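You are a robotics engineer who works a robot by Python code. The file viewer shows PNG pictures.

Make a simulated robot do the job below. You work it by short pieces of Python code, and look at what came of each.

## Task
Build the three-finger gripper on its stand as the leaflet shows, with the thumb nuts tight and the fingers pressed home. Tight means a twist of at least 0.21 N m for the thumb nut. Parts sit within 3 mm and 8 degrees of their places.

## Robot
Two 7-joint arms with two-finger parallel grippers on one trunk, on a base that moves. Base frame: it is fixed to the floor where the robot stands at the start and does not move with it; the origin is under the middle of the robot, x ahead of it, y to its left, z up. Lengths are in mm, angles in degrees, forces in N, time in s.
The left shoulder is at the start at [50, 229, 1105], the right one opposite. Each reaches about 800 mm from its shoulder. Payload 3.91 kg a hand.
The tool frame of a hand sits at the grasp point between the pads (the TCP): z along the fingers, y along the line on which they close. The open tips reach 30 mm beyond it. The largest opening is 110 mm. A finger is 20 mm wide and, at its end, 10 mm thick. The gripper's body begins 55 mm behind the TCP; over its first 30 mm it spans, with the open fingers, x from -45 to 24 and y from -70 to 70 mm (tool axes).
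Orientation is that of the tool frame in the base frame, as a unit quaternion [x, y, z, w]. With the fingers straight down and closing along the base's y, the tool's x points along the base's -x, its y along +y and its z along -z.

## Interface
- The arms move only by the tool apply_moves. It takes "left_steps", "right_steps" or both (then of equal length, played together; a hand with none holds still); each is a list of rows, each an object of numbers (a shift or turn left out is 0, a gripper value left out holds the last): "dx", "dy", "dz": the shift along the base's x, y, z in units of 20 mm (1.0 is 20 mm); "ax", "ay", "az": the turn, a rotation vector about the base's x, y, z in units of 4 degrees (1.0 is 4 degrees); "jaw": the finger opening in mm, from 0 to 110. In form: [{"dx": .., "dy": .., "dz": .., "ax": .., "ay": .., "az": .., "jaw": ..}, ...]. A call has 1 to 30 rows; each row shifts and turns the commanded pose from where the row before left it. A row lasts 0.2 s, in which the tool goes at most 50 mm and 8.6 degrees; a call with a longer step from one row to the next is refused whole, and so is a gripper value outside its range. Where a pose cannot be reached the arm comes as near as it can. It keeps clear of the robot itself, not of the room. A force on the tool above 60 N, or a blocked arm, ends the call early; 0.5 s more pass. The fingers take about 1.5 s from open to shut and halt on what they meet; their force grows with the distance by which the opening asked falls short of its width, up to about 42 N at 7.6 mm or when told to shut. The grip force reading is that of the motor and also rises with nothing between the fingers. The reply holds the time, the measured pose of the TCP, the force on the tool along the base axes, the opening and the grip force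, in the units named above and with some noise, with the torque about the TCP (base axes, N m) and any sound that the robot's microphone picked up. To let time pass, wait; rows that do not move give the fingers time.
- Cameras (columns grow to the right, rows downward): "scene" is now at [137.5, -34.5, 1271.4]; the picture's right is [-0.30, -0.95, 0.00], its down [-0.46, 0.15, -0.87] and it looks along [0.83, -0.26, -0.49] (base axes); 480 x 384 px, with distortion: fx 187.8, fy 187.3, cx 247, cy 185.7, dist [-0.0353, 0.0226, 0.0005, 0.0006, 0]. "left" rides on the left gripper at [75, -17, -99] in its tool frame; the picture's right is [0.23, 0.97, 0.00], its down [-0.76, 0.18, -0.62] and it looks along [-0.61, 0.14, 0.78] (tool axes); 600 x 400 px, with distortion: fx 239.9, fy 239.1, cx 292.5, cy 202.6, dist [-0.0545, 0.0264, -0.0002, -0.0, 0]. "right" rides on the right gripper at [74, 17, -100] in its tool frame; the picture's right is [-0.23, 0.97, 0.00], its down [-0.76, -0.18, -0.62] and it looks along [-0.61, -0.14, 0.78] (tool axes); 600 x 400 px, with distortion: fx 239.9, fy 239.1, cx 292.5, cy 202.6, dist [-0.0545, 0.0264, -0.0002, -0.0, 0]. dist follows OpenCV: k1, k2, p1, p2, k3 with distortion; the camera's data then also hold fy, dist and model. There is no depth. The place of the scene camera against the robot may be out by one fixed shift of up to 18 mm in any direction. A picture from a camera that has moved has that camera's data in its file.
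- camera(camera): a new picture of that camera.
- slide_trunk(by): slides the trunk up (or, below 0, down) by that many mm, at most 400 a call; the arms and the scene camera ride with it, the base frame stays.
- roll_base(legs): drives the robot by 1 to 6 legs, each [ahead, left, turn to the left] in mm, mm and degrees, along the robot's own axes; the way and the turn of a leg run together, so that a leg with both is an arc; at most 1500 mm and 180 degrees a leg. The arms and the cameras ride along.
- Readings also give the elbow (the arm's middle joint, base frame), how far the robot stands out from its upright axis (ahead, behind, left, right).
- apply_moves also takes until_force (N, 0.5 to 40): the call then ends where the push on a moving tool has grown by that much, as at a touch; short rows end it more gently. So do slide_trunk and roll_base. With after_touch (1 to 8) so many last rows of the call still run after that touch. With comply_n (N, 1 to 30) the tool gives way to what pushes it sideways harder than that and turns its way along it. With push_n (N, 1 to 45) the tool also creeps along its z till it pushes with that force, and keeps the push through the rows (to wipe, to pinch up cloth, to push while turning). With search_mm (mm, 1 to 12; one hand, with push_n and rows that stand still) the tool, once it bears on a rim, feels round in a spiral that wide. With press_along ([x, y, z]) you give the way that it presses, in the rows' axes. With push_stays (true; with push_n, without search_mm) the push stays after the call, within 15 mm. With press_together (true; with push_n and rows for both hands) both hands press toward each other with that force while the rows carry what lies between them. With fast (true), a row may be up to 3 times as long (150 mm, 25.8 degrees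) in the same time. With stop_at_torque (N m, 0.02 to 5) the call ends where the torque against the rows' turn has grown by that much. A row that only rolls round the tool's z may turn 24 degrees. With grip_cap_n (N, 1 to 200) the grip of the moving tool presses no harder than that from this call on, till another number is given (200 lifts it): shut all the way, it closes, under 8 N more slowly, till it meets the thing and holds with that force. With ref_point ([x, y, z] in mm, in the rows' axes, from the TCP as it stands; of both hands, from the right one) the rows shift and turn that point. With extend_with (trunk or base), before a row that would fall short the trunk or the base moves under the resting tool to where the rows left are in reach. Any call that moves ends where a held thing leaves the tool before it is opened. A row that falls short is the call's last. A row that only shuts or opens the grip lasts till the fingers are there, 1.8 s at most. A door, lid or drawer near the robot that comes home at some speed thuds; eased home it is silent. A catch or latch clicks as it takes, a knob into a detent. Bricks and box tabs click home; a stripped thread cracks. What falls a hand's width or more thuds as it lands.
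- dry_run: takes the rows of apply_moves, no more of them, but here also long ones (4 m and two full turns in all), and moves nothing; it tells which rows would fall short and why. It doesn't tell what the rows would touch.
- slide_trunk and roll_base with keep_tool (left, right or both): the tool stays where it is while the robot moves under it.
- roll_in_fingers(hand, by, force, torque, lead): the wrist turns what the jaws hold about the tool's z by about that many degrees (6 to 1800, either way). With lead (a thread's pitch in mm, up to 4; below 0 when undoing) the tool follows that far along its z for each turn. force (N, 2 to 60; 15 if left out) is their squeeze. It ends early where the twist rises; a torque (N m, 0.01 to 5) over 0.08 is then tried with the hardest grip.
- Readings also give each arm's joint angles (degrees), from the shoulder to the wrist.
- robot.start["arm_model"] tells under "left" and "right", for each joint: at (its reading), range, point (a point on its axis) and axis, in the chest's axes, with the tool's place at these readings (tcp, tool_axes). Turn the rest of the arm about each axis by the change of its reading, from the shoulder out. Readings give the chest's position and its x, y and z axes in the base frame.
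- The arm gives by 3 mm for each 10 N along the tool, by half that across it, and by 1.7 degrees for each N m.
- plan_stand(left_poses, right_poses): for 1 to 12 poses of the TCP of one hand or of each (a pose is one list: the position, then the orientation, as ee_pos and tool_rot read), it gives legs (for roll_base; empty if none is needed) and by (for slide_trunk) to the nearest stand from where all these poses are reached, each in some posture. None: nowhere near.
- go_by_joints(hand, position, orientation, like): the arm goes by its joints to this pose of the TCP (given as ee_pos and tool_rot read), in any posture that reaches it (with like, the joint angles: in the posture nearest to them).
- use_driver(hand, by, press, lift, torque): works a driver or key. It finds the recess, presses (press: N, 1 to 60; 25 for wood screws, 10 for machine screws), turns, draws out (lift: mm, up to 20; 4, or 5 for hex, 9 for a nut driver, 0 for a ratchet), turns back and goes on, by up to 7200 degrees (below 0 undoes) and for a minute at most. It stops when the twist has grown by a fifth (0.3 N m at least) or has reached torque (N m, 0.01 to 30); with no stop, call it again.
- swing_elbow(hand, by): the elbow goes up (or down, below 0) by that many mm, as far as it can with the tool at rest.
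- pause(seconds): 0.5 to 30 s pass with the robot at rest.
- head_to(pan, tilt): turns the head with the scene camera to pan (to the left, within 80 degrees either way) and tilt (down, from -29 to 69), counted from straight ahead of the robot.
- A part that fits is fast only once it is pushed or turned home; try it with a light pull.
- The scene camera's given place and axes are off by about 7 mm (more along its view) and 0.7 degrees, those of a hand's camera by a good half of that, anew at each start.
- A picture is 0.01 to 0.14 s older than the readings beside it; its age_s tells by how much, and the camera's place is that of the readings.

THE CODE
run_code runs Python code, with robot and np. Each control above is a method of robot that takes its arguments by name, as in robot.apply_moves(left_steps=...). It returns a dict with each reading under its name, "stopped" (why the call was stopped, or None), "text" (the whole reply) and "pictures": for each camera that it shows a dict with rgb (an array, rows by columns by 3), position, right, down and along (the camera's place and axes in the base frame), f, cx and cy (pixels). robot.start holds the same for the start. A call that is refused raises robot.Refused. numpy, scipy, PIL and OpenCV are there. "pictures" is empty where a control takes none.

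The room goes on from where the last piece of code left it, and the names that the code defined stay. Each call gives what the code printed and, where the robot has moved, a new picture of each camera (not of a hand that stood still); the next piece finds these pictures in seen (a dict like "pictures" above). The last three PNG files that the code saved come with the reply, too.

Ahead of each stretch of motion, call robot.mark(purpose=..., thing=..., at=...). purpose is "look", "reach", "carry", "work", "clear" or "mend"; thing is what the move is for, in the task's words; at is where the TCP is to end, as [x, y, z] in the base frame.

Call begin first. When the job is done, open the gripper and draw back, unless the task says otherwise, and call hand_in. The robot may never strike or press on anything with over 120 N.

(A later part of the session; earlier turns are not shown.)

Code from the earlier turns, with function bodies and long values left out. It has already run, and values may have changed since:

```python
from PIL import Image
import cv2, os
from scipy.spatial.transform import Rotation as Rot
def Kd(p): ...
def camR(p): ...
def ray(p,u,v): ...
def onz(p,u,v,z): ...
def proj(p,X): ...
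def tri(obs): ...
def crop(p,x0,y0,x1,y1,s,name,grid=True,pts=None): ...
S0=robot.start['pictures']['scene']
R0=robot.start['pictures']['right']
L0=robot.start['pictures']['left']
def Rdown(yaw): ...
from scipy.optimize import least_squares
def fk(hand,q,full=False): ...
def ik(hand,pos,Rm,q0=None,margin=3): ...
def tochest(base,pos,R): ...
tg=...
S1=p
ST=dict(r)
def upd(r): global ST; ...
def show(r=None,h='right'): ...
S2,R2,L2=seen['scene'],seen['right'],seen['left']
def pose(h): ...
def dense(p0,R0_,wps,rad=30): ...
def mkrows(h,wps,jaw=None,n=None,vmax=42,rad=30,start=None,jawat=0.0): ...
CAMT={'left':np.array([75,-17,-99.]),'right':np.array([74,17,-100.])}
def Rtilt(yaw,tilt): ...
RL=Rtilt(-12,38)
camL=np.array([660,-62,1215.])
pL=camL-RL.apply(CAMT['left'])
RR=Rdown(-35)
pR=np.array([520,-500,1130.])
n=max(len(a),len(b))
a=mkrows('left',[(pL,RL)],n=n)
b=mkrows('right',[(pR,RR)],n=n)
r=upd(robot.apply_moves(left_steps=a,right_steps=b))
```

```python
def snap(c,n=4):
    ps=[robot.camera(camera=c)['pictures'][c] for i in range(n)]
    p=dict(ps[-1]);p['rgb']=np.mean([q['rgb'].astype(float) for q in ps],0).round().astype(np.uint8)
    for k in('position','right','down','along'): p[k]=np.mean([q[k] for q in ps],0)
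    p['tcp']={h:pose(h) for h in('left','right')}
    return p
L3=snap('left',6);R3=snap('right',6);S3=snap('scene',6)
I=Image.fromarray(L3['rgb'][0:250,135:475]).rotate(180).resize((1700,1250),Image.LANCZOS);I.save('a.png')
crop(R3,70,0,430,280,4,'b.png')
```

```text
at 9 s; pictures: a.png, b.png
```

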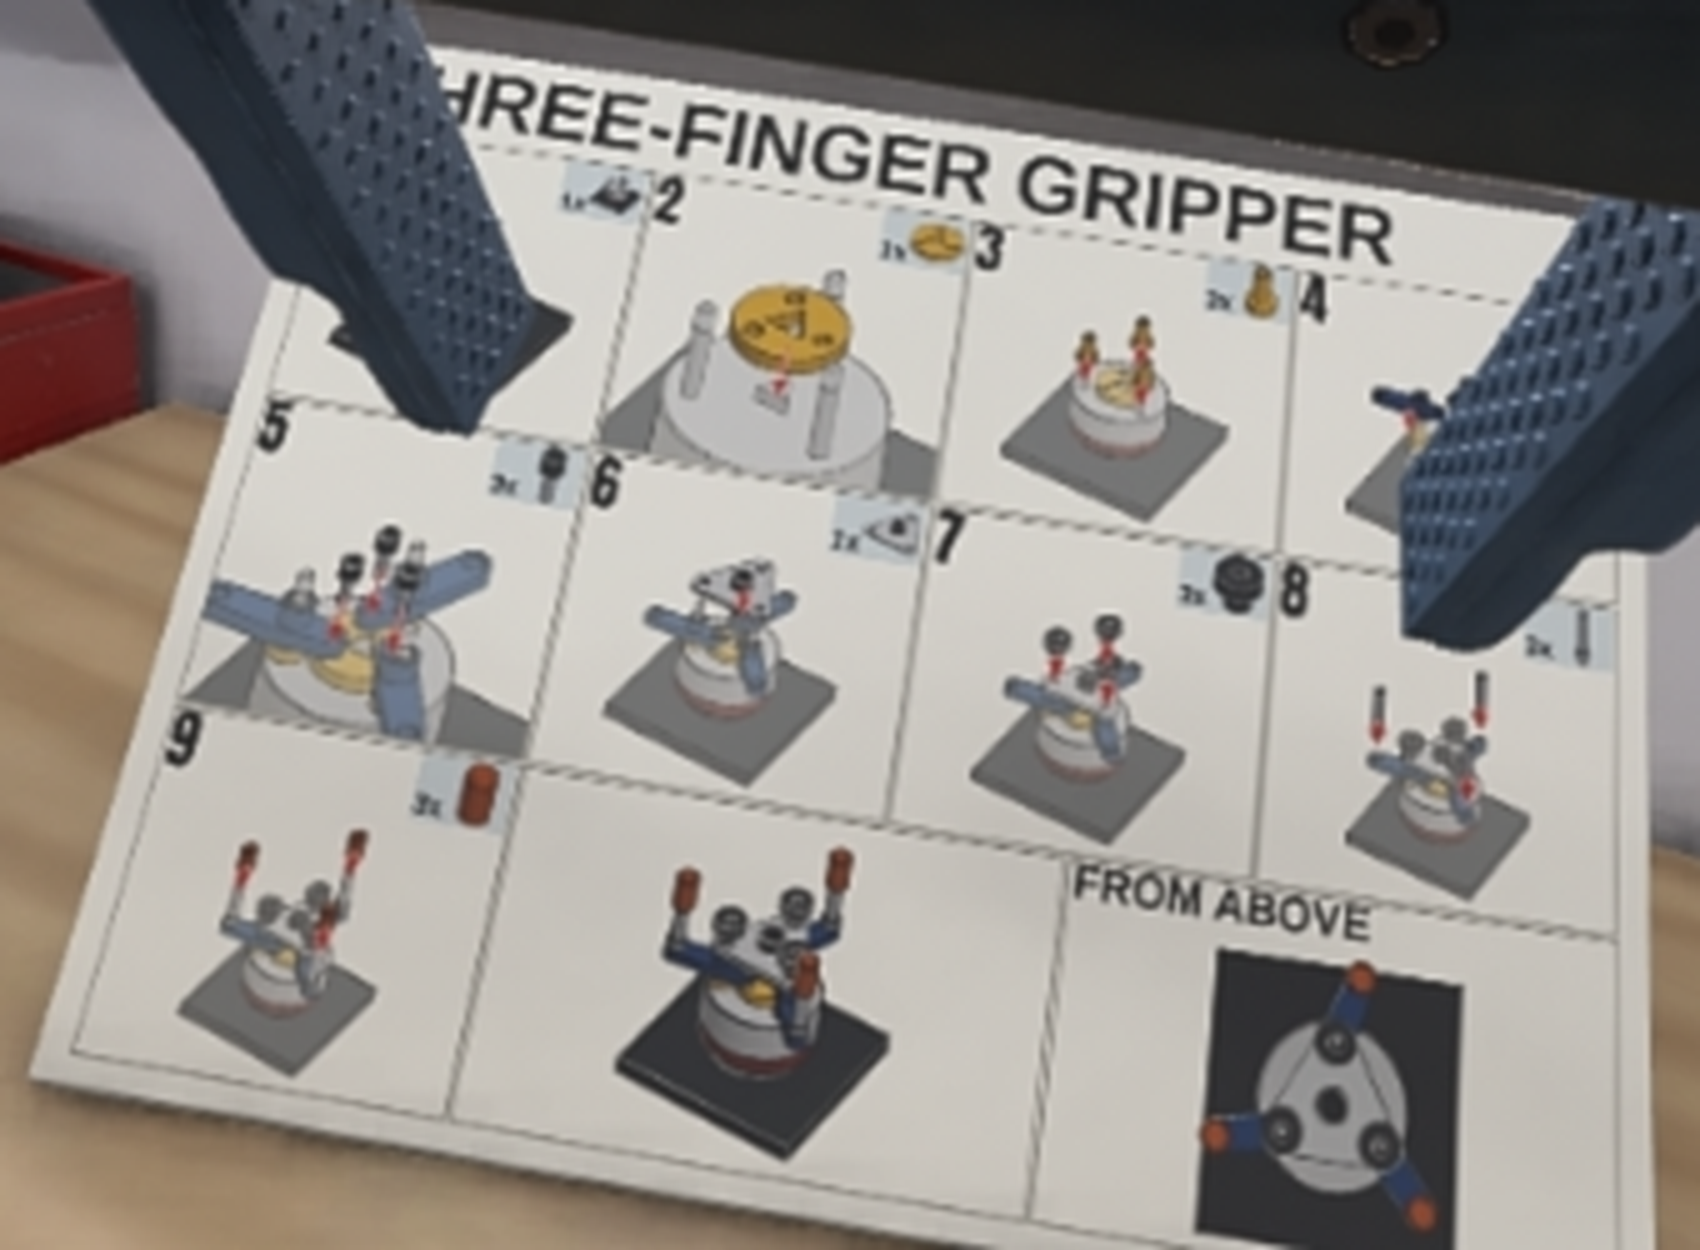

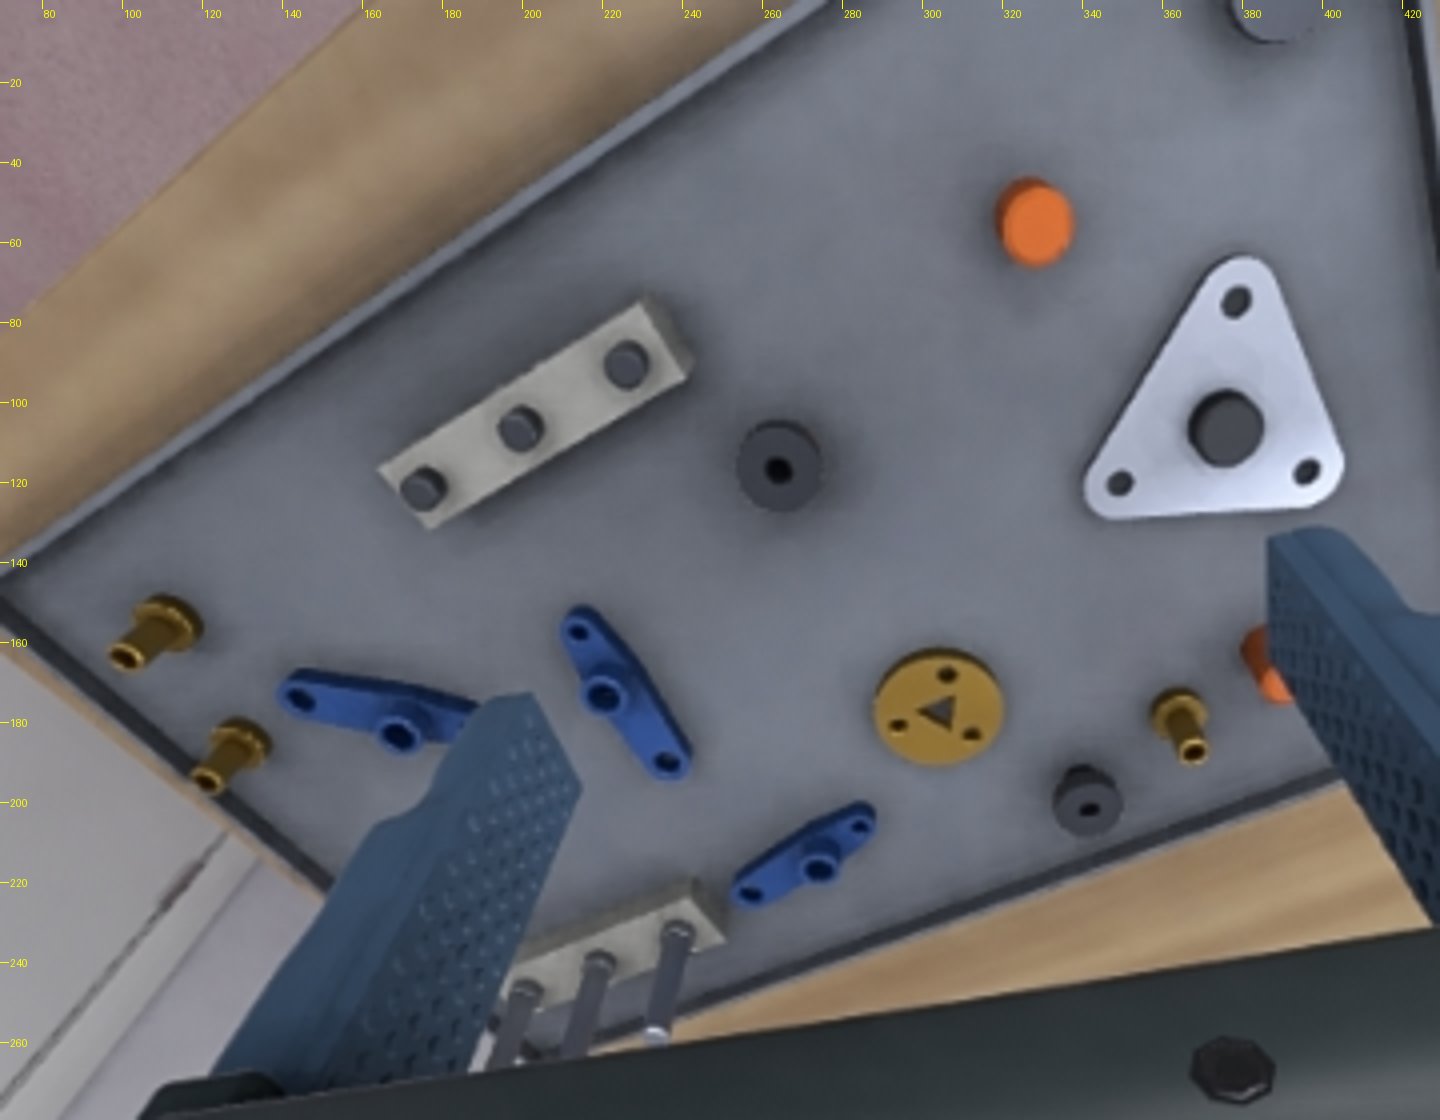

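```python
im=L3['rgb']
def z180(x0,y0,x1,y1,s): return Image.fromarray(im[y0:y1,x0:x1]).rotate(180).resize(((x1-x0)*s,(y1-y0)*s),Image.LANCZOS)
W=Image.new('RGB',(1640,1400));W.paste(z180(355,90,440,160,10),(0,0));W.paste(z180(280,145,358,215,10),(860,0));W.paste(z180(285,12,365,82,10),(0,700));W.paste(z180(170,0,245,70,10),(860,700));W.save('a.png')
crop(S3,140,115,280,295,8,'b.png')
```

```text
at 9 s; pictures: a.png, b.png
```

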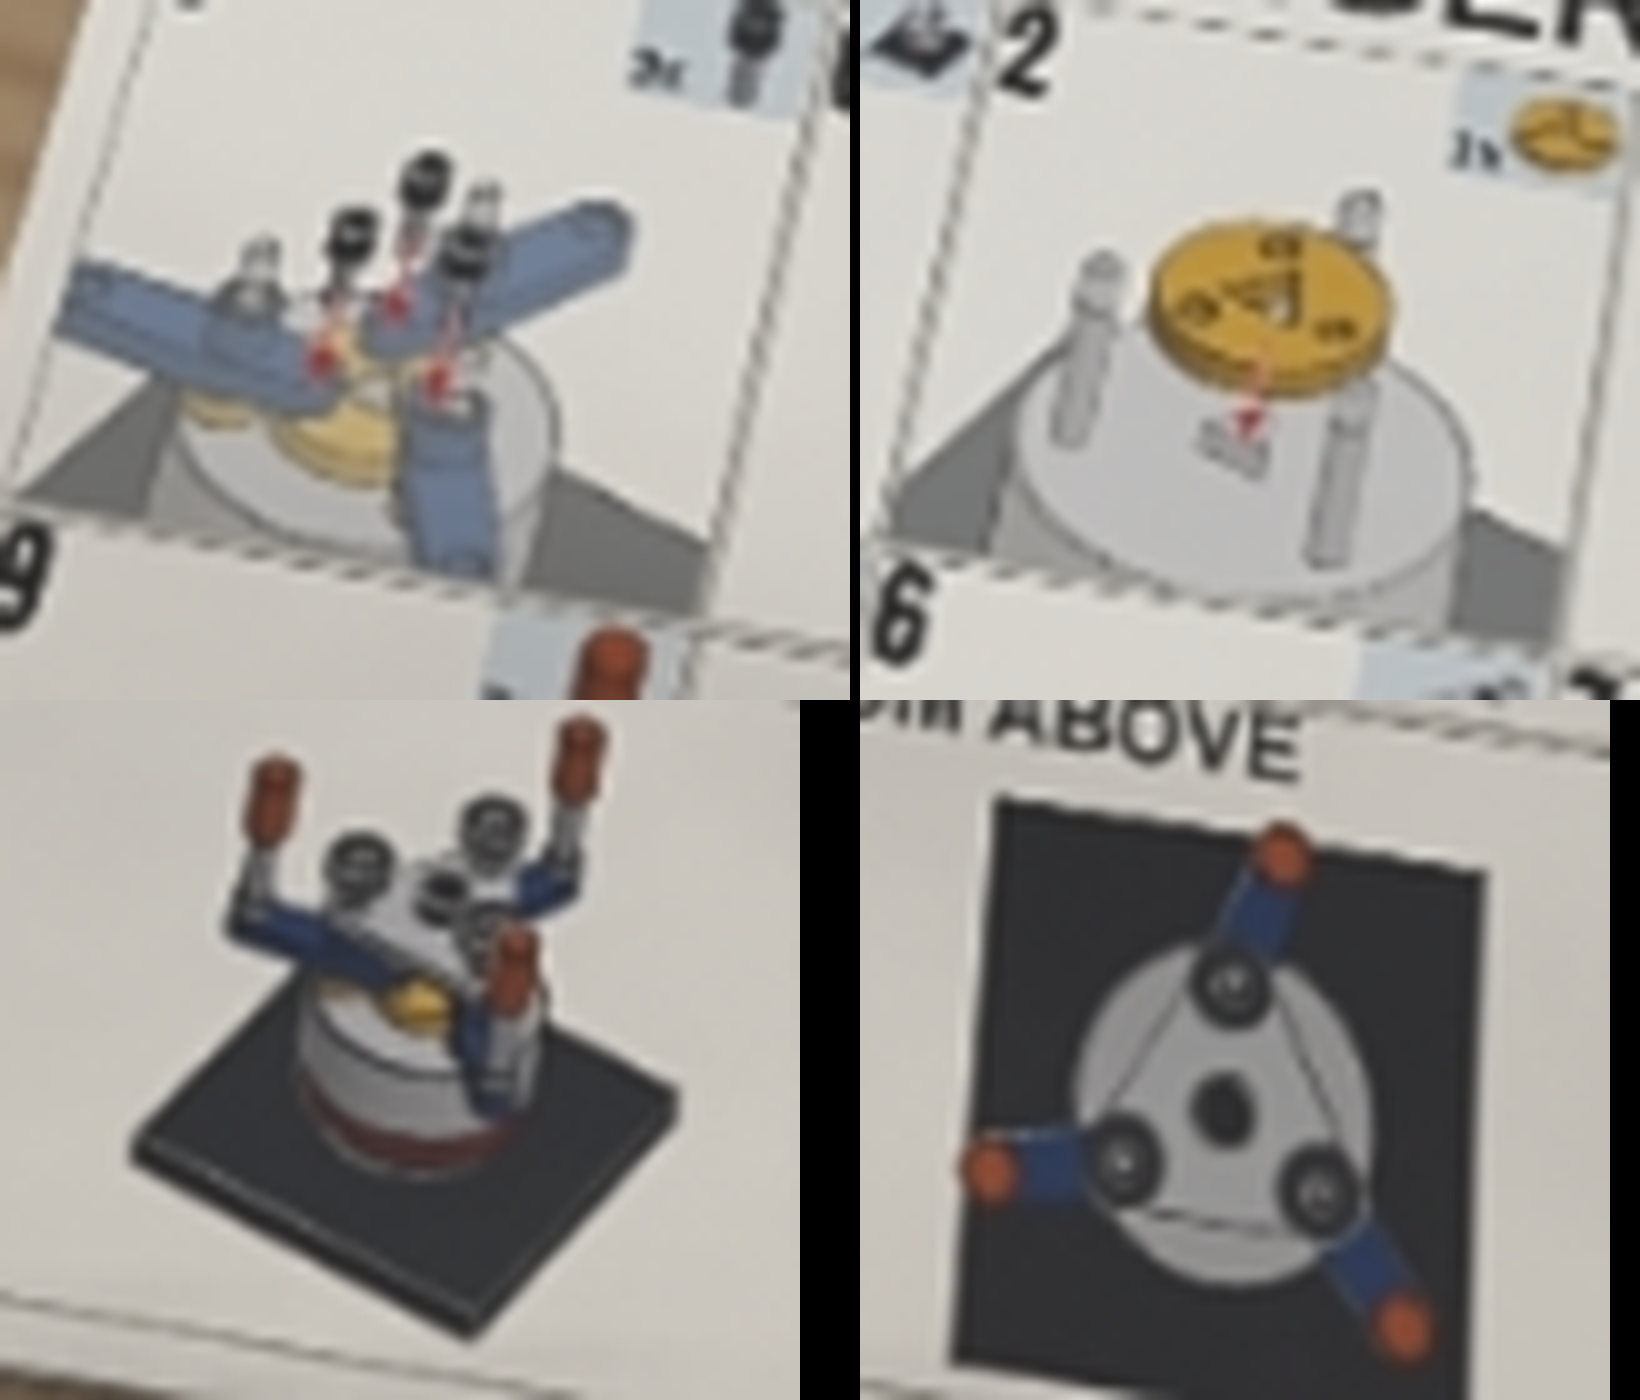

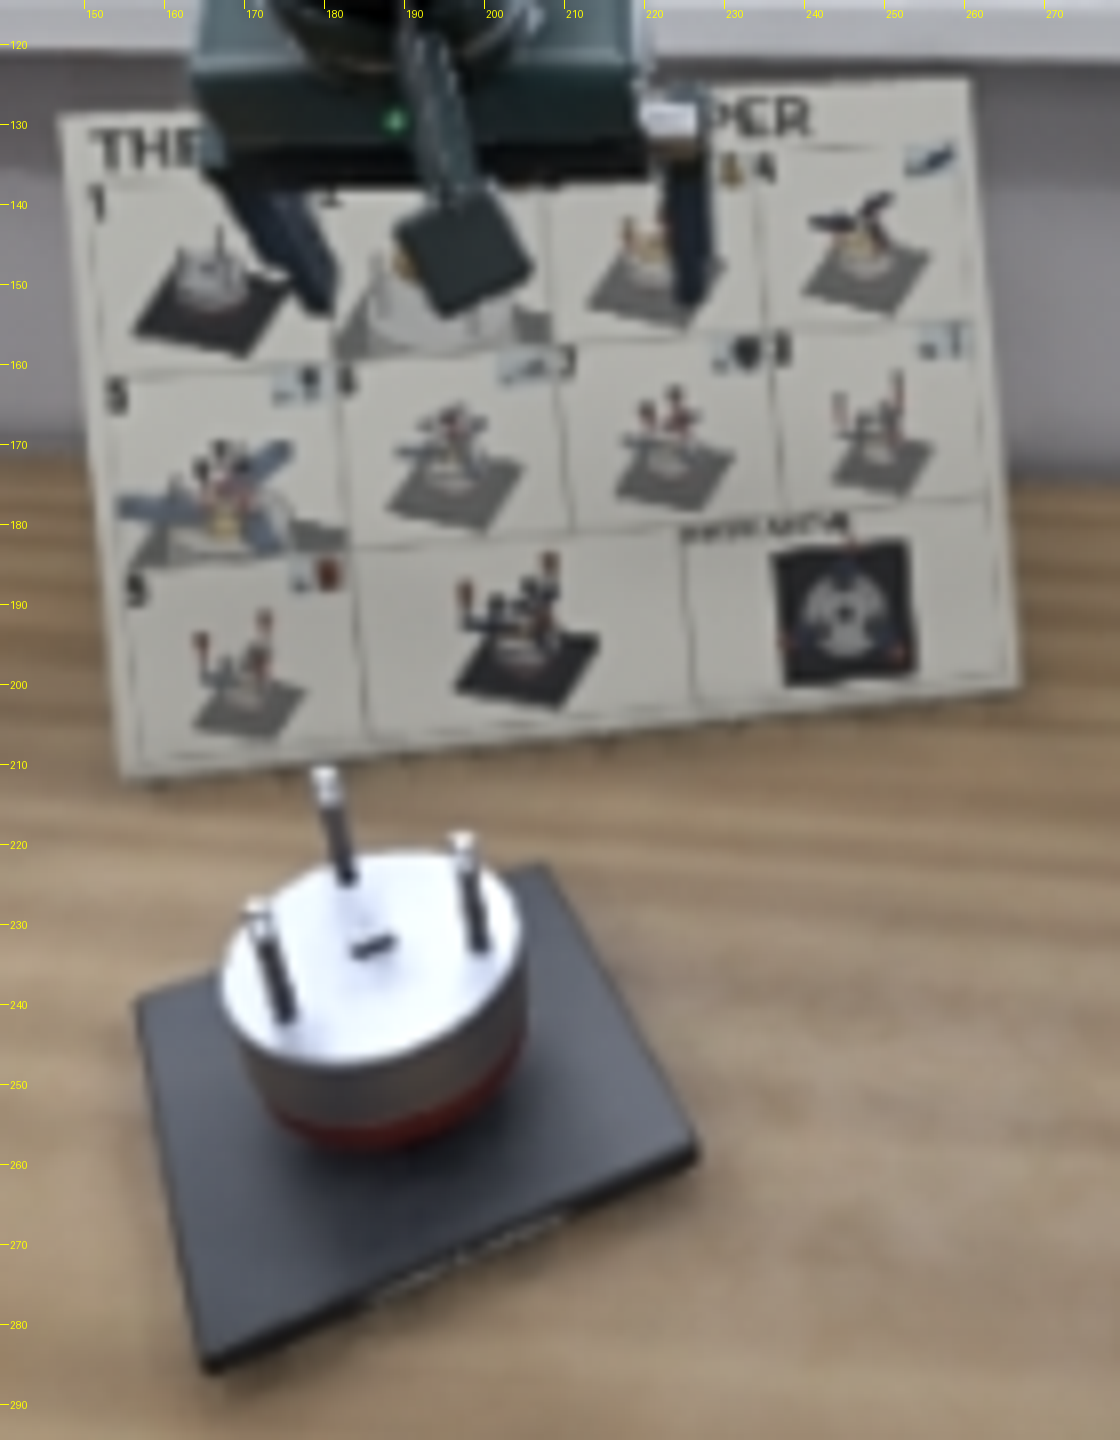

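```python
from scipy.ndimage import map_coordinates, gaussian_filter
def samp(im,uv):
    return np.stack([map_coordinates(im[:,:,c],[uv[...,1],uv[...,0]],order=3,mode='nearest',prefilter=False) for c in range(3)],-1)
from scipy.ndimage import spline_filter
def prep(p):
    if '_f' not in p: p['_f']=np.stack([spline_filter(p['rgb'][:,:,c].astype(float),3) for c in range(3)],-1)
    return p['_f']
def edges(p,uv,nrm,k=2.5,pol=0):
    t=np.arange(-k-.5,k+.51,.1);g=samp(prep(p),uv[:,None,:]+t[None,:,None]*nrm[:,None,:])
    d=g[:,10:]-g[:,:-10];tt=t[5:-5];m=np.linalg.norm(d,axis=2)
    if pol: m=m*(np.sign(d.sum(2))==pol)
    w=m*np.exp(-.5*(tt/(1.5*k))**2);i=w.argmax(1)
    for it in range(5):
        ip=np.minimum(i+1,len(tt)-1);im_=np.maximum(i-1,0);ar=np.arange(len(i))
        i=np.where(m[ar,ip]>m[ar,i],ip,np.where(m[ar,im_]>m[ar,i],im_,i))
    ok=(i>0)&(i<len(tt)-1)
    return uv+tt[i][:,None]*nrm,m[np.arange(len(i)),i]*ok
def onzs(p,uv,z):
    K,d=Kd(p);n=cv2.undistortPointsIter(np.array(uv,float)[:,None,:],K,d,None,None,(3,50,1e-9))[:,0]
    r=np.c_[n,np.ones(len(n))]@camR(p).T;o=np.array(p['position'],float);return o+r*((z-o[2])/r[:,2])[:,None]
def fitc(p,X,r,arc=None,fixr=False,k=2.0,pol=0,its=3,thr=6):
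    X=np.array(X,float).copy()
    if len(X)==2: raise ValueError
    v=np.array(p['position'])-X;a0=np.arctan2(v[1],v[0])
    arcs=[(-180,175)] if arc is None else (arc if isinstance(arc,list) else [arc])
    a=a0+np.radians(np.concatenate([np.arange(x,y+1,5) for x,y in arcs]));e=np.c_[np.cos(a),np.sin(a),0*a];tn=np.c_[-np.sin(a),np.cos(a),0*a]
    for it in range(its):
        uv=proj(p,X+r*e);tg_=proj(p,X+r*e+.05*tn)-uv;n=np.c_[tg_[:,1],-tg_[:,0]];n/=np.linalg.norm(n,axis=1)[:,None]
        n*=np.sign(((proj(p,X+(r+.1)*e)-uv)*n).sum(1))[:,None]
        q,m=edges(p,uv,n,k if it==0 else max(1.2,k*.6),pol);ok=m>thr
        if ok.sum()<5: return dict(X=X,r=r,uv=proj(p,X)[0],rms=9,pts=uv,n=0)
        Q=onzs(p,q[ok],X[2])[:,:2];w=np.sqrt(np.minimum(m[ok],40)/40)
        f=lambda x:(np.linalg.norm(Q-x[:2],axis=1)-(r if fixr else x[2]))*w
        s=least_squares(f,[X[0],X[1]]+([] if fixr else [r]),loss='cauchy',f_scale=.2);X[:2]=s.x[:2]
        if not fixr:r=s.x[2]
    return dict(X=X,r=r,uv=proj(p,X)[0],rms=float(np.median(abs(s.fun))),pts=q[ok],n=int(ok.sum()))
def circ(X,r,n=40):
    a=np.linspace(0,2*np.pi,n,endpoint=False);return np.array(X,float)+r*np.c_[np.cos(a),np.sin(a),0*a]
ps=[robot.camera(camera='right') for i in range(8)]
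print(ps[0].keys())
for q in ps: print(q['pictures']['right']['position'],q['pictures']['right']['along'].round(4).tolist(),q.get('right_ee_pos'),q.get('right_tool_rot'))
for P in (R0,R3):
    t,Rt=(np.array(robot.start['right_ee_pos']),Rot.from_quat(robot.start['right_tool_rot'])) if P is R0 else pose('right')
    print(Rt.inv().apply(P['position']-t),(Rt.inv().as_matrix()@camR(P)).round(4).tolist())
t,Rt=pose('right')
pts=proj(R3,t+Rt.apply([[x,y,z] for y in(-55,55) for x in(-10,10) for z in (30,0)]));print(pts)
crop(R3,150,120,450,240,5,'a.png',pts=pts)
```

```text
dict_keys(['stopped', 'text', 'taken', 'pictures'])
[ 468.1 -447.4 1231.3] [0.4162, -0.4647, -0.7815] None None
[ 468.1 -447.4 1231.3] [0.4162, -0.4647, -0.7815] None None
[ 468.1 -447.4 1231.3] [0.4162, -0.4647, -0.7815] None None
[ 468.1 -447.4 1231.3] [0.4162, -0.4647, -0.7815] None None
[ 468.1 -447.4 1231.3] [0.4162, -0.4647, -0.7815] None None
[ 468.1 -447.4 1231.3] [0.4162, -0.4647, -0.7815] None None
[ 468.1 -447.4 1231.3] [0.4162, -0.4647, -0.7815] None None
[ 468.1 -447.4 1231.3] [0.4162, -0.4647, -0.7815] None None
[  74.83   16.15 -100.67] [[-0.2271, -0.7606, -0.6082], [0.9739, -0.1768, -0.1426], [0.0009, -0.6247, 0.7809]]
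[  72.99   15.45 -100.33] [[-0.2295, -0.7618, -0.6058], [0.9733, -0.1793, -0.1434], [0.0006, -0.6226, 0.7826]]
[[219.81 194.84]
 [207.67 225.48]
 [206.87 170.17]
 [191.14 199.13]
 [385.94 162.17]
 [403.53 190.42]
 [386.   131.87]
 [405.63 156.71]]
at 9 s; pictures: a.png
```

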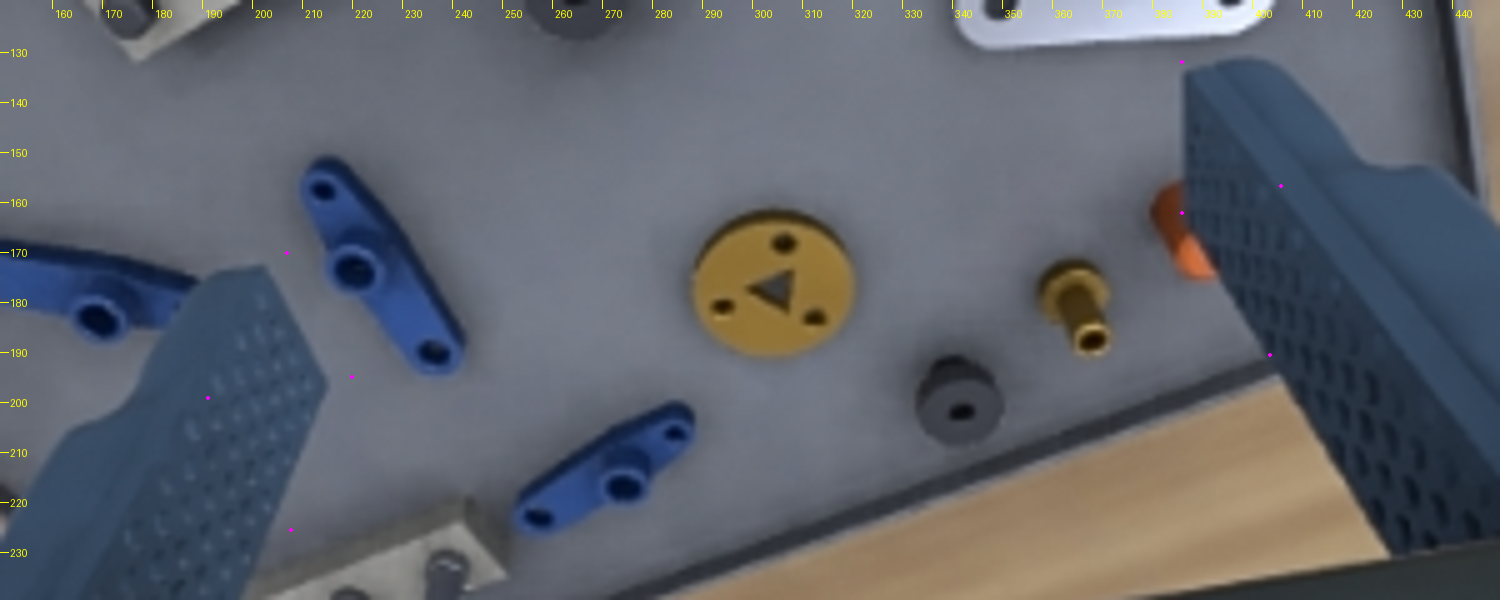

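```python
for i in range(4):
    r=upd(robot.pause(seconds=.5))
    for h in('left','right'):
        P=robot.camera(camera=h)['pictures'][h];t,Rt=pose(h)
        print(h,t,Rt.as_quat().round(4).tolist(),P['position'],Rt.inv().apply(P['position']-t))
print(robot.camera(camera='right')['text'],robot.camera(camera='right')['taken'])
print(r['text'])
```

```text
left [ 778.5  -69.1 1183. ] [0.0999, 0.9405, -0.035, 0.3228] [ 659.4  -60.9 1214.7] [ 73.78 -17.11 -97.58]
right [ 519.3 -501.8 1131.1] [0.3, 0.9539, 0.0, 0.0] [ 468.1 -447.4 1231.4] [  73.12   15.31 -100.3 ]
left [ 778.5  -69.  1183.1] [0.0999, 0.9405, -0.035, 0.3228] [ 659.5  -60.8 1214.8] [ 73.7  -17.08 -97.52]
right [ 519.3 -501.8 1131.1] [0.3, 0.9539, 0.0, 0.0] [ 468.1 -447.3 1231.4] [  73.18   15.39 -100.3 ]
left [ 778.5  -69.  1183.1] [0.0999, 0.9405, -0.035, 0.3228] [ 659.5  -60.8 1214.8] [ 73.7  -17.08 -97.52]
right [ 519.3 -501.8 1131.1] [0.3, 0.9539, 0.0, 0.001] [ 468.1 -447.3 1231.4] [  72.99   15.45 -100.43]
left [ 778.5  -69.1 1183.1] [0.0999, 0.9405, -0.035, 0.3228] [ 659.4  -60.9 1214.7] [ 73.84 -17.11 -97.5 ]
right [ 519.3 -501.8 1131.1] [0.3, 0.9539, 0.0, 0.001] [ 468.1 -447.3 1231.4] [  72.99   15.45 -100.43]
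taken 
t: 10.7
left_ee_pos: [778.5, -69.1, 1183.1]
left_tool_rot: [0.1, 0.941, -0.035, 0.323]
left_contact_force: [-0.3, 0.4, 0.2]
left_mean force: [0.03, 0.2, -0.04]
left_torque: [-0.03, -0.02, -0.01]
left_opening: 109.9
left_grasp_force: 0.0
left_joint angles: [114.4, 6.8, -95.4, 70.0, 83.5, -72.7, 54.4]
left_elbow: [515.2, 214.5, 1292.1]
right_ee_pos: [519.3, -501.8, 1131.1]
right_tool_rot: [0.3, 0.954, 0.0, 0.001]
right_contact_force: [-0.1, -0.6, 1.2]
right_mean force: [-0.08, -0.48, -0.14]
right_torque: [-0.01, -0.01, 0.03]
right_opening: 109.9
right_grasp_force: 0.1
right_joint angles: [137.7, 87.1, -110.1, 104.1, -80.5, 115.9, -126.3]
right_elbow: [257.7, -568.3, 1185.4]
trunk travel left (down, up): [-386.0, 117.0]
robot x, y, heading: [184.0, -30.4, 0.1]
stands out: [636.0, 295.0, 309.0, 593.0]
chest position: [182.4, -31.9, 1166.3]
chest axes: [[1.0, -0.0022, 0.0], [0.0022, 1.0, 0.0], [0.0, 0.0, 1.0]]
head pan, tilt: [-15.0, 30.1]
at 11 s; pictures: scene
```

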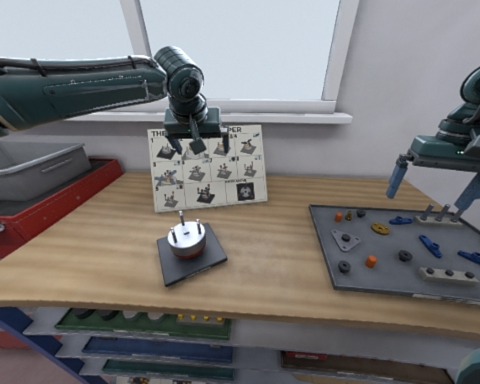

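```python
crop(L2,185,105,285,210,10,'a.png');crop(R2,330,50,450,180,8,'b.png');crop(R2,0,30,200,200,7,'c.png')
```

```text
at 11 s; pictures: a.png, b.png, c.png
```

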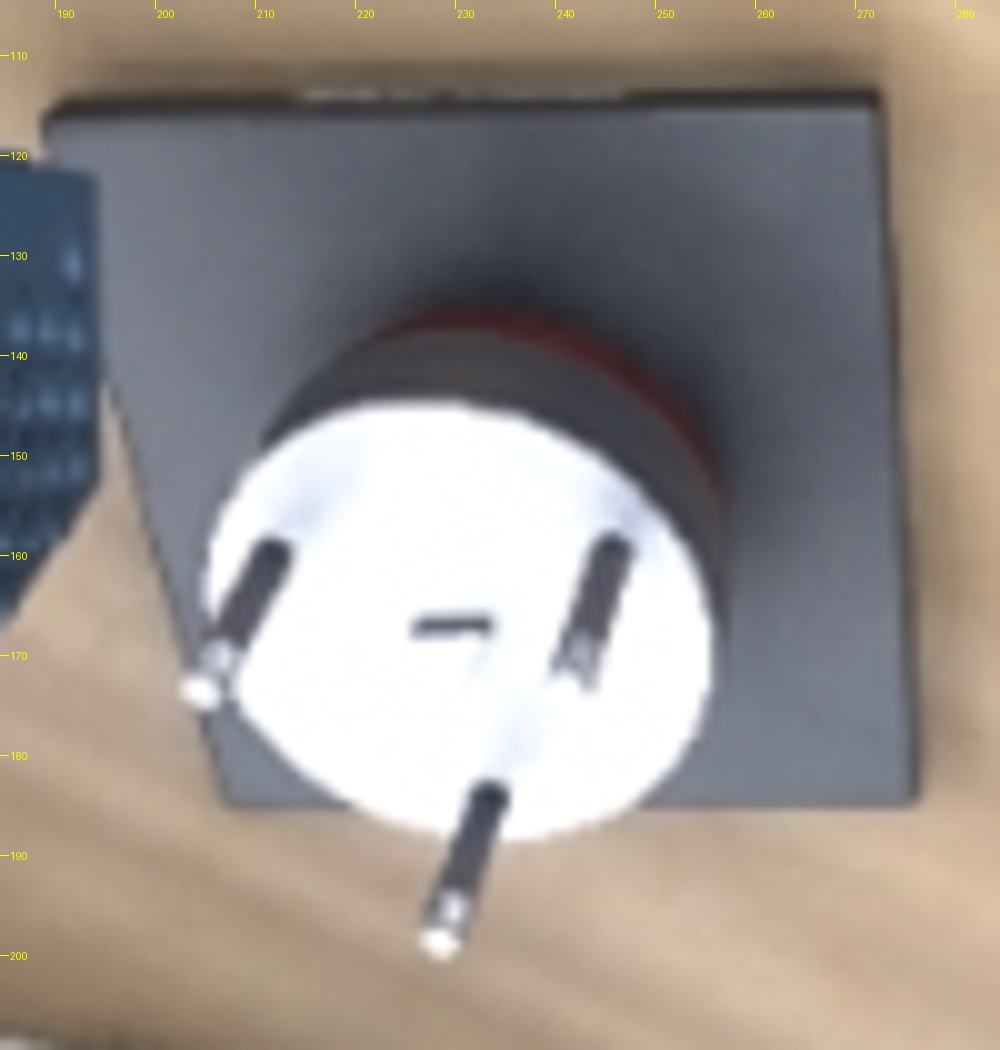

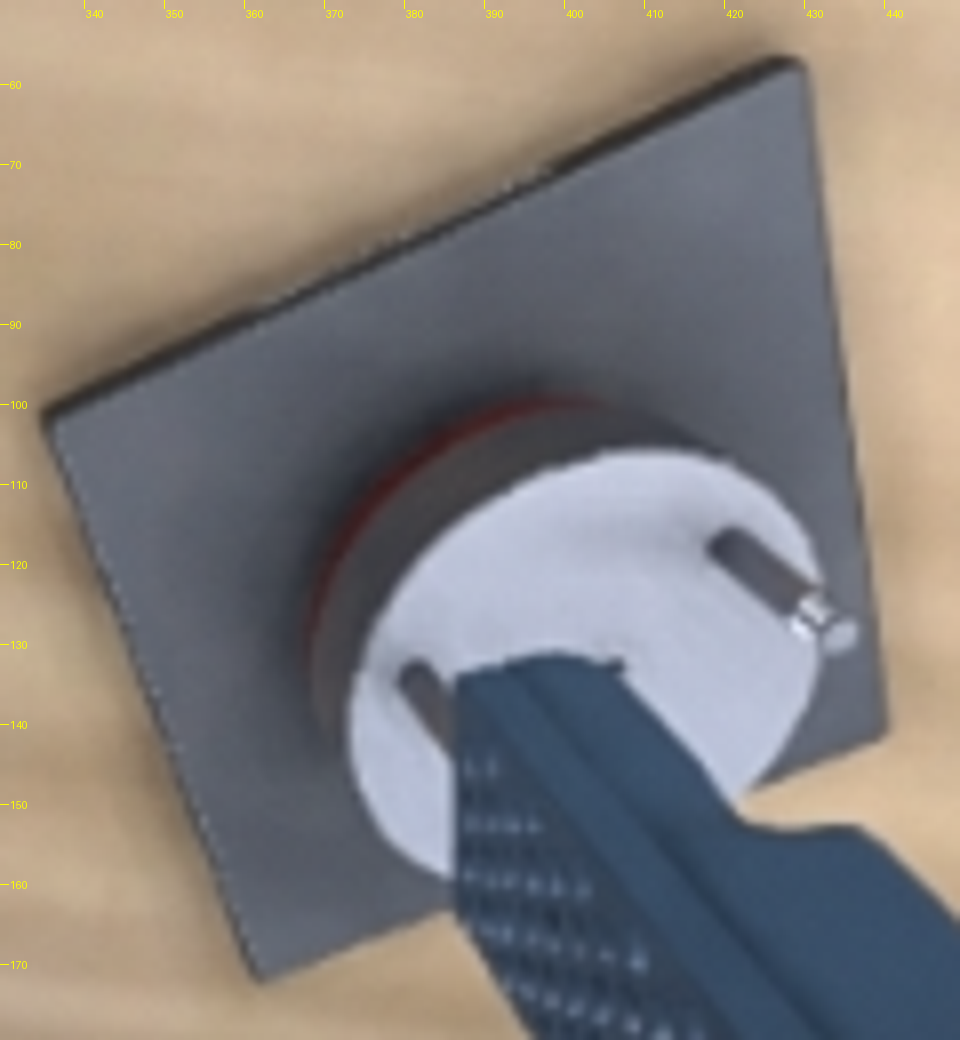

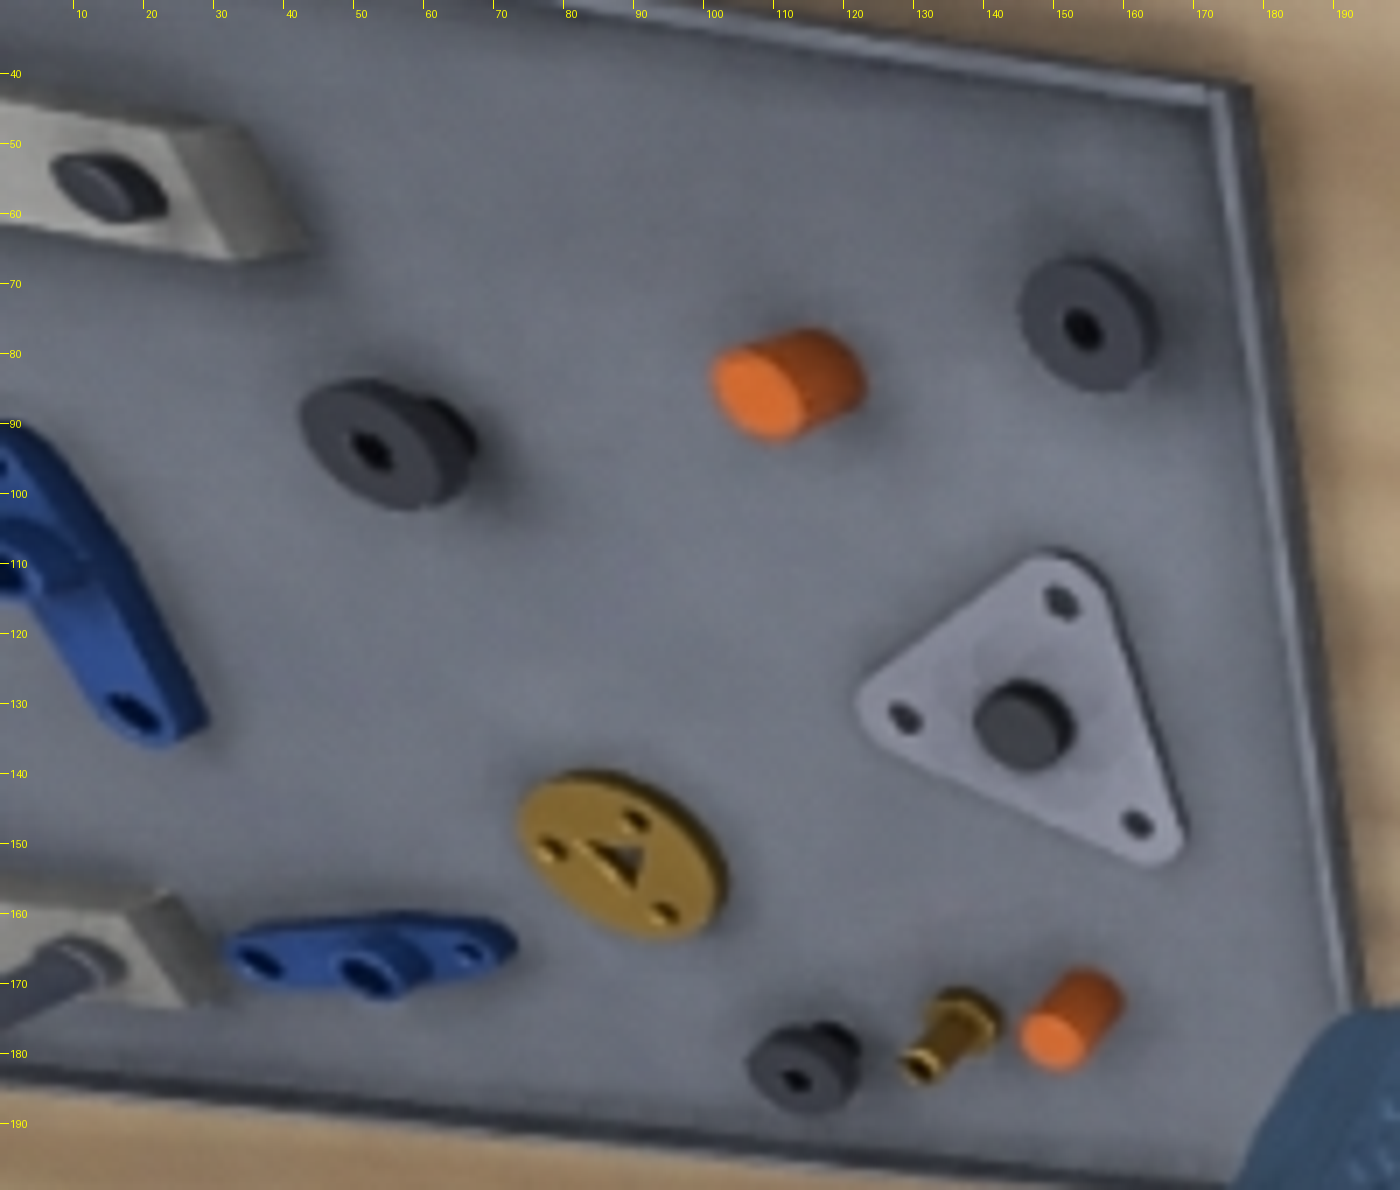

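```python
def c2(x0,y0,s): return lambda u,v:(x0+u/s-.5,y0+v/s-.5)
f0=c2(0,120,6);f2=c2(0,30,7);f3=c2(70,0,4);f3b=c2(150,120,5)
OB={
'nutC':[(R0,*f0(563,499)),(R2,*f2(373,452)),(R3,*f3(779,469))],
'capC':[(R0,*f0(842,477)),(R2,*f2(758,392)),(R3,*f3(1037,226))],
'pin1':[(R0,*f0(409,377)),(R2,*f2(88,184)),(R3,*f3(625,366))],
'nutA':[(R2,*f2(797,1080)),(R3,*f3b(962,411))],
'bushA':[(R2,*f2(918,1068)),(R3,*f3b(1092,340))],
'plate1':[(R2,*f2(1061,602)),(R3,*f3(1236,301))],
'plate2':[(R2,*f2(904,718)),(R3,*f3(1120,483))],
'plate3':[(R2,*f2(1137,823)),(R3,*f3(1307,471))],
'knob':[(R2,*f2(1017,731)),(R3,*f3(1226,433))],
'd1':[(R0,*f0(722,687)),(R2,*f2(636,822)),(R3,*f3b(783,243))],
'd2':[(R0,*f0(658,702)),(R2,*f2(552,851)),(R3,*f3b(722,307))],
'd3':[(R0,*f0(737,739)),(R2,*f2(665,914)),(R3,*f3b(814,318))],
'levA_boss':[(R0,*f0(518,785)),(R2,*f2(367,977)),(R3,*f3b(623,487))],
'levA_long':[(R0,*f0(437,768)),(R2,*f2(260,963)),(R3,*f3b(539,517))],
'levA_short':[(R0,*f0(593,763)),(R2,*f2(468,954)),(R3,*f3b(675,433))],
'levB_boss':[(R0,*f0(291,564)),(R3,*f3b(352,271))],
'levB_long':[(R0,*f0(368,627)),(R2,*f2(134,712)),(R3,*f3b(434,353))],
'levB_short':[(R0,*f0(294,491)),(R3,*f3b(323,190))],
'fing1':[(R0,*f0(181,901)),(R3,*f3(656,1034))],
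}
TP={}
for n,o in OB.items():
    TP[n],e=tri(o);print(n,TP[n],e)
fl=c2(185,105,10);fr=c2(330,50,8);fs=c2(140,115,8)
for n,o in {'c1':[(L2,*fl(880,108)),(R2,*fr(806,68)),(S3,*fs(205,1360))],'c2':[(L2,*fl(48,128)),(R2,*fr(47,428)),(S3,*fs(700,1145))],'c3':[(L2,*fl(225,805)),(R2,*fr(259,983)),(S3,*fs(545,865))],'c4':[(L2,*fl(918,800)),(R2,*fr(890,735)),(S3,*fs(135,1003))],
 'postL':[(L2,*fl(613,550)),(R2,*fr(728,545)),(S3,*fs(287,1017))],'postR':[(L2,*fl(274,553)),(R2,*fr(416,678)),(S3,*fs(478,947))],'postB':[(L2,*fl(489,795)),(S3,*fs(347,880))],'topL':[(R2,*fr(840,635)),(S3,*fs(257,905))]}.items():
    TP[n],e=tri(o);print(n,TP[n],e)
for z in (1000,):
    Q=np.array([onz(L2,*fl(*u),z) for u in [(613,550),(274,553),(489,795)]]);c=Q.mean(0);print(c,np.linalg.norm(Q-c,axis=1),np.degrees(np.arctan2(*(Q-c)[:,1::-1].T)))
```

```text
nutC [ 510.24 -547.36  930.98] [0.8, 1.3, 0.8]
capC [ 520.32 -447.26  935.9 ] [0.6, 0.7, 0.4]
pin1 [ 456.8  -550.92  937.16] [0.7, 0.8, 0.5]
nutA [ 687.34 -572.69  930.9 ] [1.3, 1.3]
bushA [ 688.39 -524.75  940.45] [0.9, 0.9]
plate1 [ 583.13 -420.48  915.07] [0.8, 0.8]
plate2 [ 600.16 -480.14  915.16] [0.9, 0.9]
plate3 [ 643.05 -435.38  915.2 ] [0.8, 0.8]
knob [ 608.94 -446.21  923.66] [0.8, 0.8]
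d1 [ 607.03 -571.22  918.11] [0.5, 1.3, 1.2]
d2 [ 608.6  -600.61  918.43] [0.6, 1.5, 1.2]
d3 [ 633.23 -584.46  918.28] [0.7, 1.5, 1.4]
levA_boss [ 626.79 -671.12  930.55] [0.6, 1.3, 1.1]
levA_long [ 618.46 -708.96  921.5 ] [0.5, 1.3, 1.2]
levA_short [ 630.02 -647.46  921.  ] [0.1, 1.5, 1.5]
levB_boss [ 511.74 -655.58  932.49] [0.4, 0.4]
levB_long [ 550.11 -674.29  919.81] [0.9, 0.9, 0.7]
levB_short [ 492.42 -646.23  919.79] [0.7, 0.7]
fing1 [ 601.83 -738.48  989.56] [0.5, 0.5]
c1 [598.04  50.86 935.07] [9.6, 3.9, 6.2]
c2 [633.17 -94.78 934.73] [9.1, 4.3, 6.7]
c3 [776.55 -60.5  936.62] [9.2, 4.8, 6.7]
c4 [743.47  85.94 934.38] [9.2, 4.3, 6.3]
postL [664.    20.09 991.22] [8.8, 4.1, 6.4]
postR [676.67 -37.28 993.12] [8.9, 4.7, 6.8]
postB [ 701.01    4.93 1011.4 ] [5.9, 5.9]
topL [ 665.06   17.08 1040.64] [2.8, 2.8]
[ 672.22    0.46 1000.  ] [33.08 33.12 33.01] [ 133.12 -106.69   13.26]
at 11 s; pictures: none, as the robot has not moved
```

```python
for P,n in ((S0,'scene'),(S1,'scene'),(S2,'scene'),(S3,'scene'),(R0,'right'),(R2,'right'),(R3,'right'),(L0,'left'),(L2,'left'),(L3,'left')): P['cam']=n
OB.update({'c1':[(L2,*fl(880,108)),(R2,*fr(806,68)),(S3,*fs(205,1360)),(S0,140+255/9-.5,100+1072/9-.5),(L0,242,206.5)],'c2':[(L2,*fl(48,128)),(R2,*fr(47,428)),(S3,*fs(700,1145)),(S0,140+693/9-.5,100+930/9-.5),(R0,334,205)],'c3':[(L2,*fl(225,805)),(R2,*fr(259,983)),(S3,*fs(545,865))],'c4':[(L2,*fl(918,800)),(R2,*fr(890,735)),(S3,*fs(135,1003)),(S0,140+168/9-.5,100+858/9-.5)],
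 'postL':[(L2,*fl(613,550)),(R2,*fr(728,545)),(S3,*fs(287,1017)),(S0,140+318/9-.5,100+800/9-.5)],'postR':[(L2,*fl(274,553)),(R2,*fr(416,678)),(S3,*fs(478,947)),(S0,140+492/9-.5,100+752/9-.5)],'postB':[(L2,*fl(489,795)),(S3,*fs(347,880)),(S0,140+368/9-.5,100+714/9-.5)],'topL':[(R2,*fr(840,635)),(S3,*fs(257,905))],'topB':[(L2,*fl(439,944)),(S3,*fs(325,773))],'topR':[(L2,*fl(200,690)),(S3,*fs(462,838))]})
fs0=c2(275,150,8)
OB['capC'].append((S0,*fs0(443,386)));OB['nutC'].append((S0,*fs0(652,372)));OB['knob'].append((S0,*fs0(306,310)));OB['fing1'].append((S0,*fs0(848,115)));OB['bushA'].append((S0,*fs0(347,186)))
CAL={k:np.zeros(6) for k in('left','right','scene')}
def cor(p,d=None):
    d=CAL[p['cam']] if d is None else d
    raw=p.get('raw',p);R=camR(raw);q=dict(p);q['raw']=raw;q['position']=np.array(raw['position'])+R@d[:3];R=R@cv2.Rodrigues(np.radians(d[3:6]))[0]
    q['right'],q['down'],q['along']=R.T;return q
# nominal mounts (tool frame)
MNT={}
for h,P in(('left',L0),('right',R0)):
    Rt=Rot.from_quat(robot.start[h+'_tool_rot']);print(h,(Rt.inv().as_matrix()@camR(P)).round(4).tolist(),Rt.inv().apply(P['position']-np.array(robot.start[h+'_ee_pos'])))
def BA(OB,extra=None,sig=.35):
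    names=list(OB);cams=['left','right','scene'];x0=np.r_[np.concatenate([CAL[c] for c in cams]),np.concatenate([tri([(cor(p),u,v) for p,u,v in OB[n]])[0] for n in names])]
    byp={}
    for i,n in enumerate(names):
        for p,u,v in OB[n]: byp.setdefault(id(p),(p,[],[]));byp[id(p)][1].append(i);byp[id(p)][2].append((u,v))
    def f(x):
        D={c:x[6*i:6*i+6] for i,c in enumerate(cams)};X=x[18:].reshape(-1,3);res=[]
        for p,ii,uv in byp.values(): res.append((proj(cor(p,D[p['cam']]),X[ii])-uv).ravel()/sig)
        for c in cams: res.append(D[c]/(np.array([9,9,11,.5,.5,.5]) if c=='scene' else np.array([2.5,2.5,3.5,.3,.3,.3])))
        if extra: res.append(extra(D,dict(zip(names,X))))
        return np.concatenate(res)
    s=least_squares(f,x0,loss='soft_l1',f_scale=2);x=s.x;cov=np.linalg.pinv(s.jac.T@s.jac);sd=np.sqrt(np.diag(cov))
    k=0
    for p,ii,uv in byp.values():
        e=s.fun[k:k+2*len(ii)]*sig;k+=2*len(ii);print(p['cam'],len(ii),'rms',np.sqrt((e**2).mean()).round(2),'max',abs(e).max().round(2),names[ii[abs(e).argmax()//2]])
    for i,c in enumerate(cams): print(c,x[6*i:6*i+6],'+-',sd[6*i:6*i+6])
    return {c:x[6*i:6*i+6] for i,c in enumerate(cams)},dict(zip(names,x[18:].reshape(-1,3)))
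D,TP=BA(OB)
for n in TP: print(n,TP[n])
```

```text
left [[0.2279, -0.7625, -0.6055], [0.9737, 0.1794, 0.1406], [0.0014, -0.6216, 0.7833]] [ 74.4  -17.3  -98.13]
right [[-0.2271, -0.7606, -0.6082], [0.9739, -0.1768, -0.1426], [0.0009, -0.6247, 0.7809]] [  74.83   16.15 -100.67]
right 14 rms 0.29 max 1.31 c2
right 23 rms 0.15 max 0.39 nutC
right 19 rms 0.11 max 0.32 fing1
scene 11 rms 0.37 max 1.01 c2
left 9 rms 0.14 max 0.31 c2
scene 10 rms 0.21 max 0.57 c1
left 1 rms 1.48 max 2.09 c1
left [ 1.95  4.91  1.15 -0.59  0.13  0.5 ] +- [2.   2.7  2.44 0.3  0.23 0.23]
right [ 0.33 -0.75  2.44  0.12  0.41  0.1 ] +- [1.28 1.84 2.25 0.11 0.11 0.08]
scene [ -0.72   6.38 -11.52  -0.7    0.44   0.7 ] +- [2.42 3.3  1.81 0.28 0.17 0.16]
nutC [ 513.04 -547.    923.13]
capC [ 522.76 -445.45  929.97]
pin1 [ 459.02 -550.58  929.96]
nutA [ 691.35 -571.71  924.19]
bushA [ 692.41 -523.45  933.92]
plate1 [ 585.69 -418.19  909.44]
plate2 [ 603.19 -478.47  908.71]
plate3 [ 646.06 -433.02  909.87]
knob [ 611.81 -444.14  918.06]
d1 [ 610.88 -570.94  909.97]
d2 [ 612.63 -600.73  910.  ]
d3 [ 637.41 -584.24  910.05]
levA_boss [ 631.45 -672.52  921.43]
levA_long [ 623.29 -711.19  911.65]
levA_short [ 634.49 -648.43  911.98]
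levB_boss [ 515.77 -658.4   922.44]
levB_long [ 553.99 -676.08  910.29]
levB_short [ 496.03 -648.27  910.26]
fing1 [ 610.49 -749.8   975.52]
c1 [605.94  61.37 912.66]
c2 [643.16 -92.98 908.23]
c3 [792.63 -57.23 914.63]
c4 [757.29  96.52 914.9 ]
postL [674.    27.33 973.68]
postR [687.57 -33.06 974.42]
postB [731.21   9.4  976.35]
topL [ 673.77   26.76 1020.45]
topB [ 733.5     8.56 1020.85]
topR [ 687.07  -33.58 1021.14]
at 11 s; pictures: none, as the robot has not moved
```

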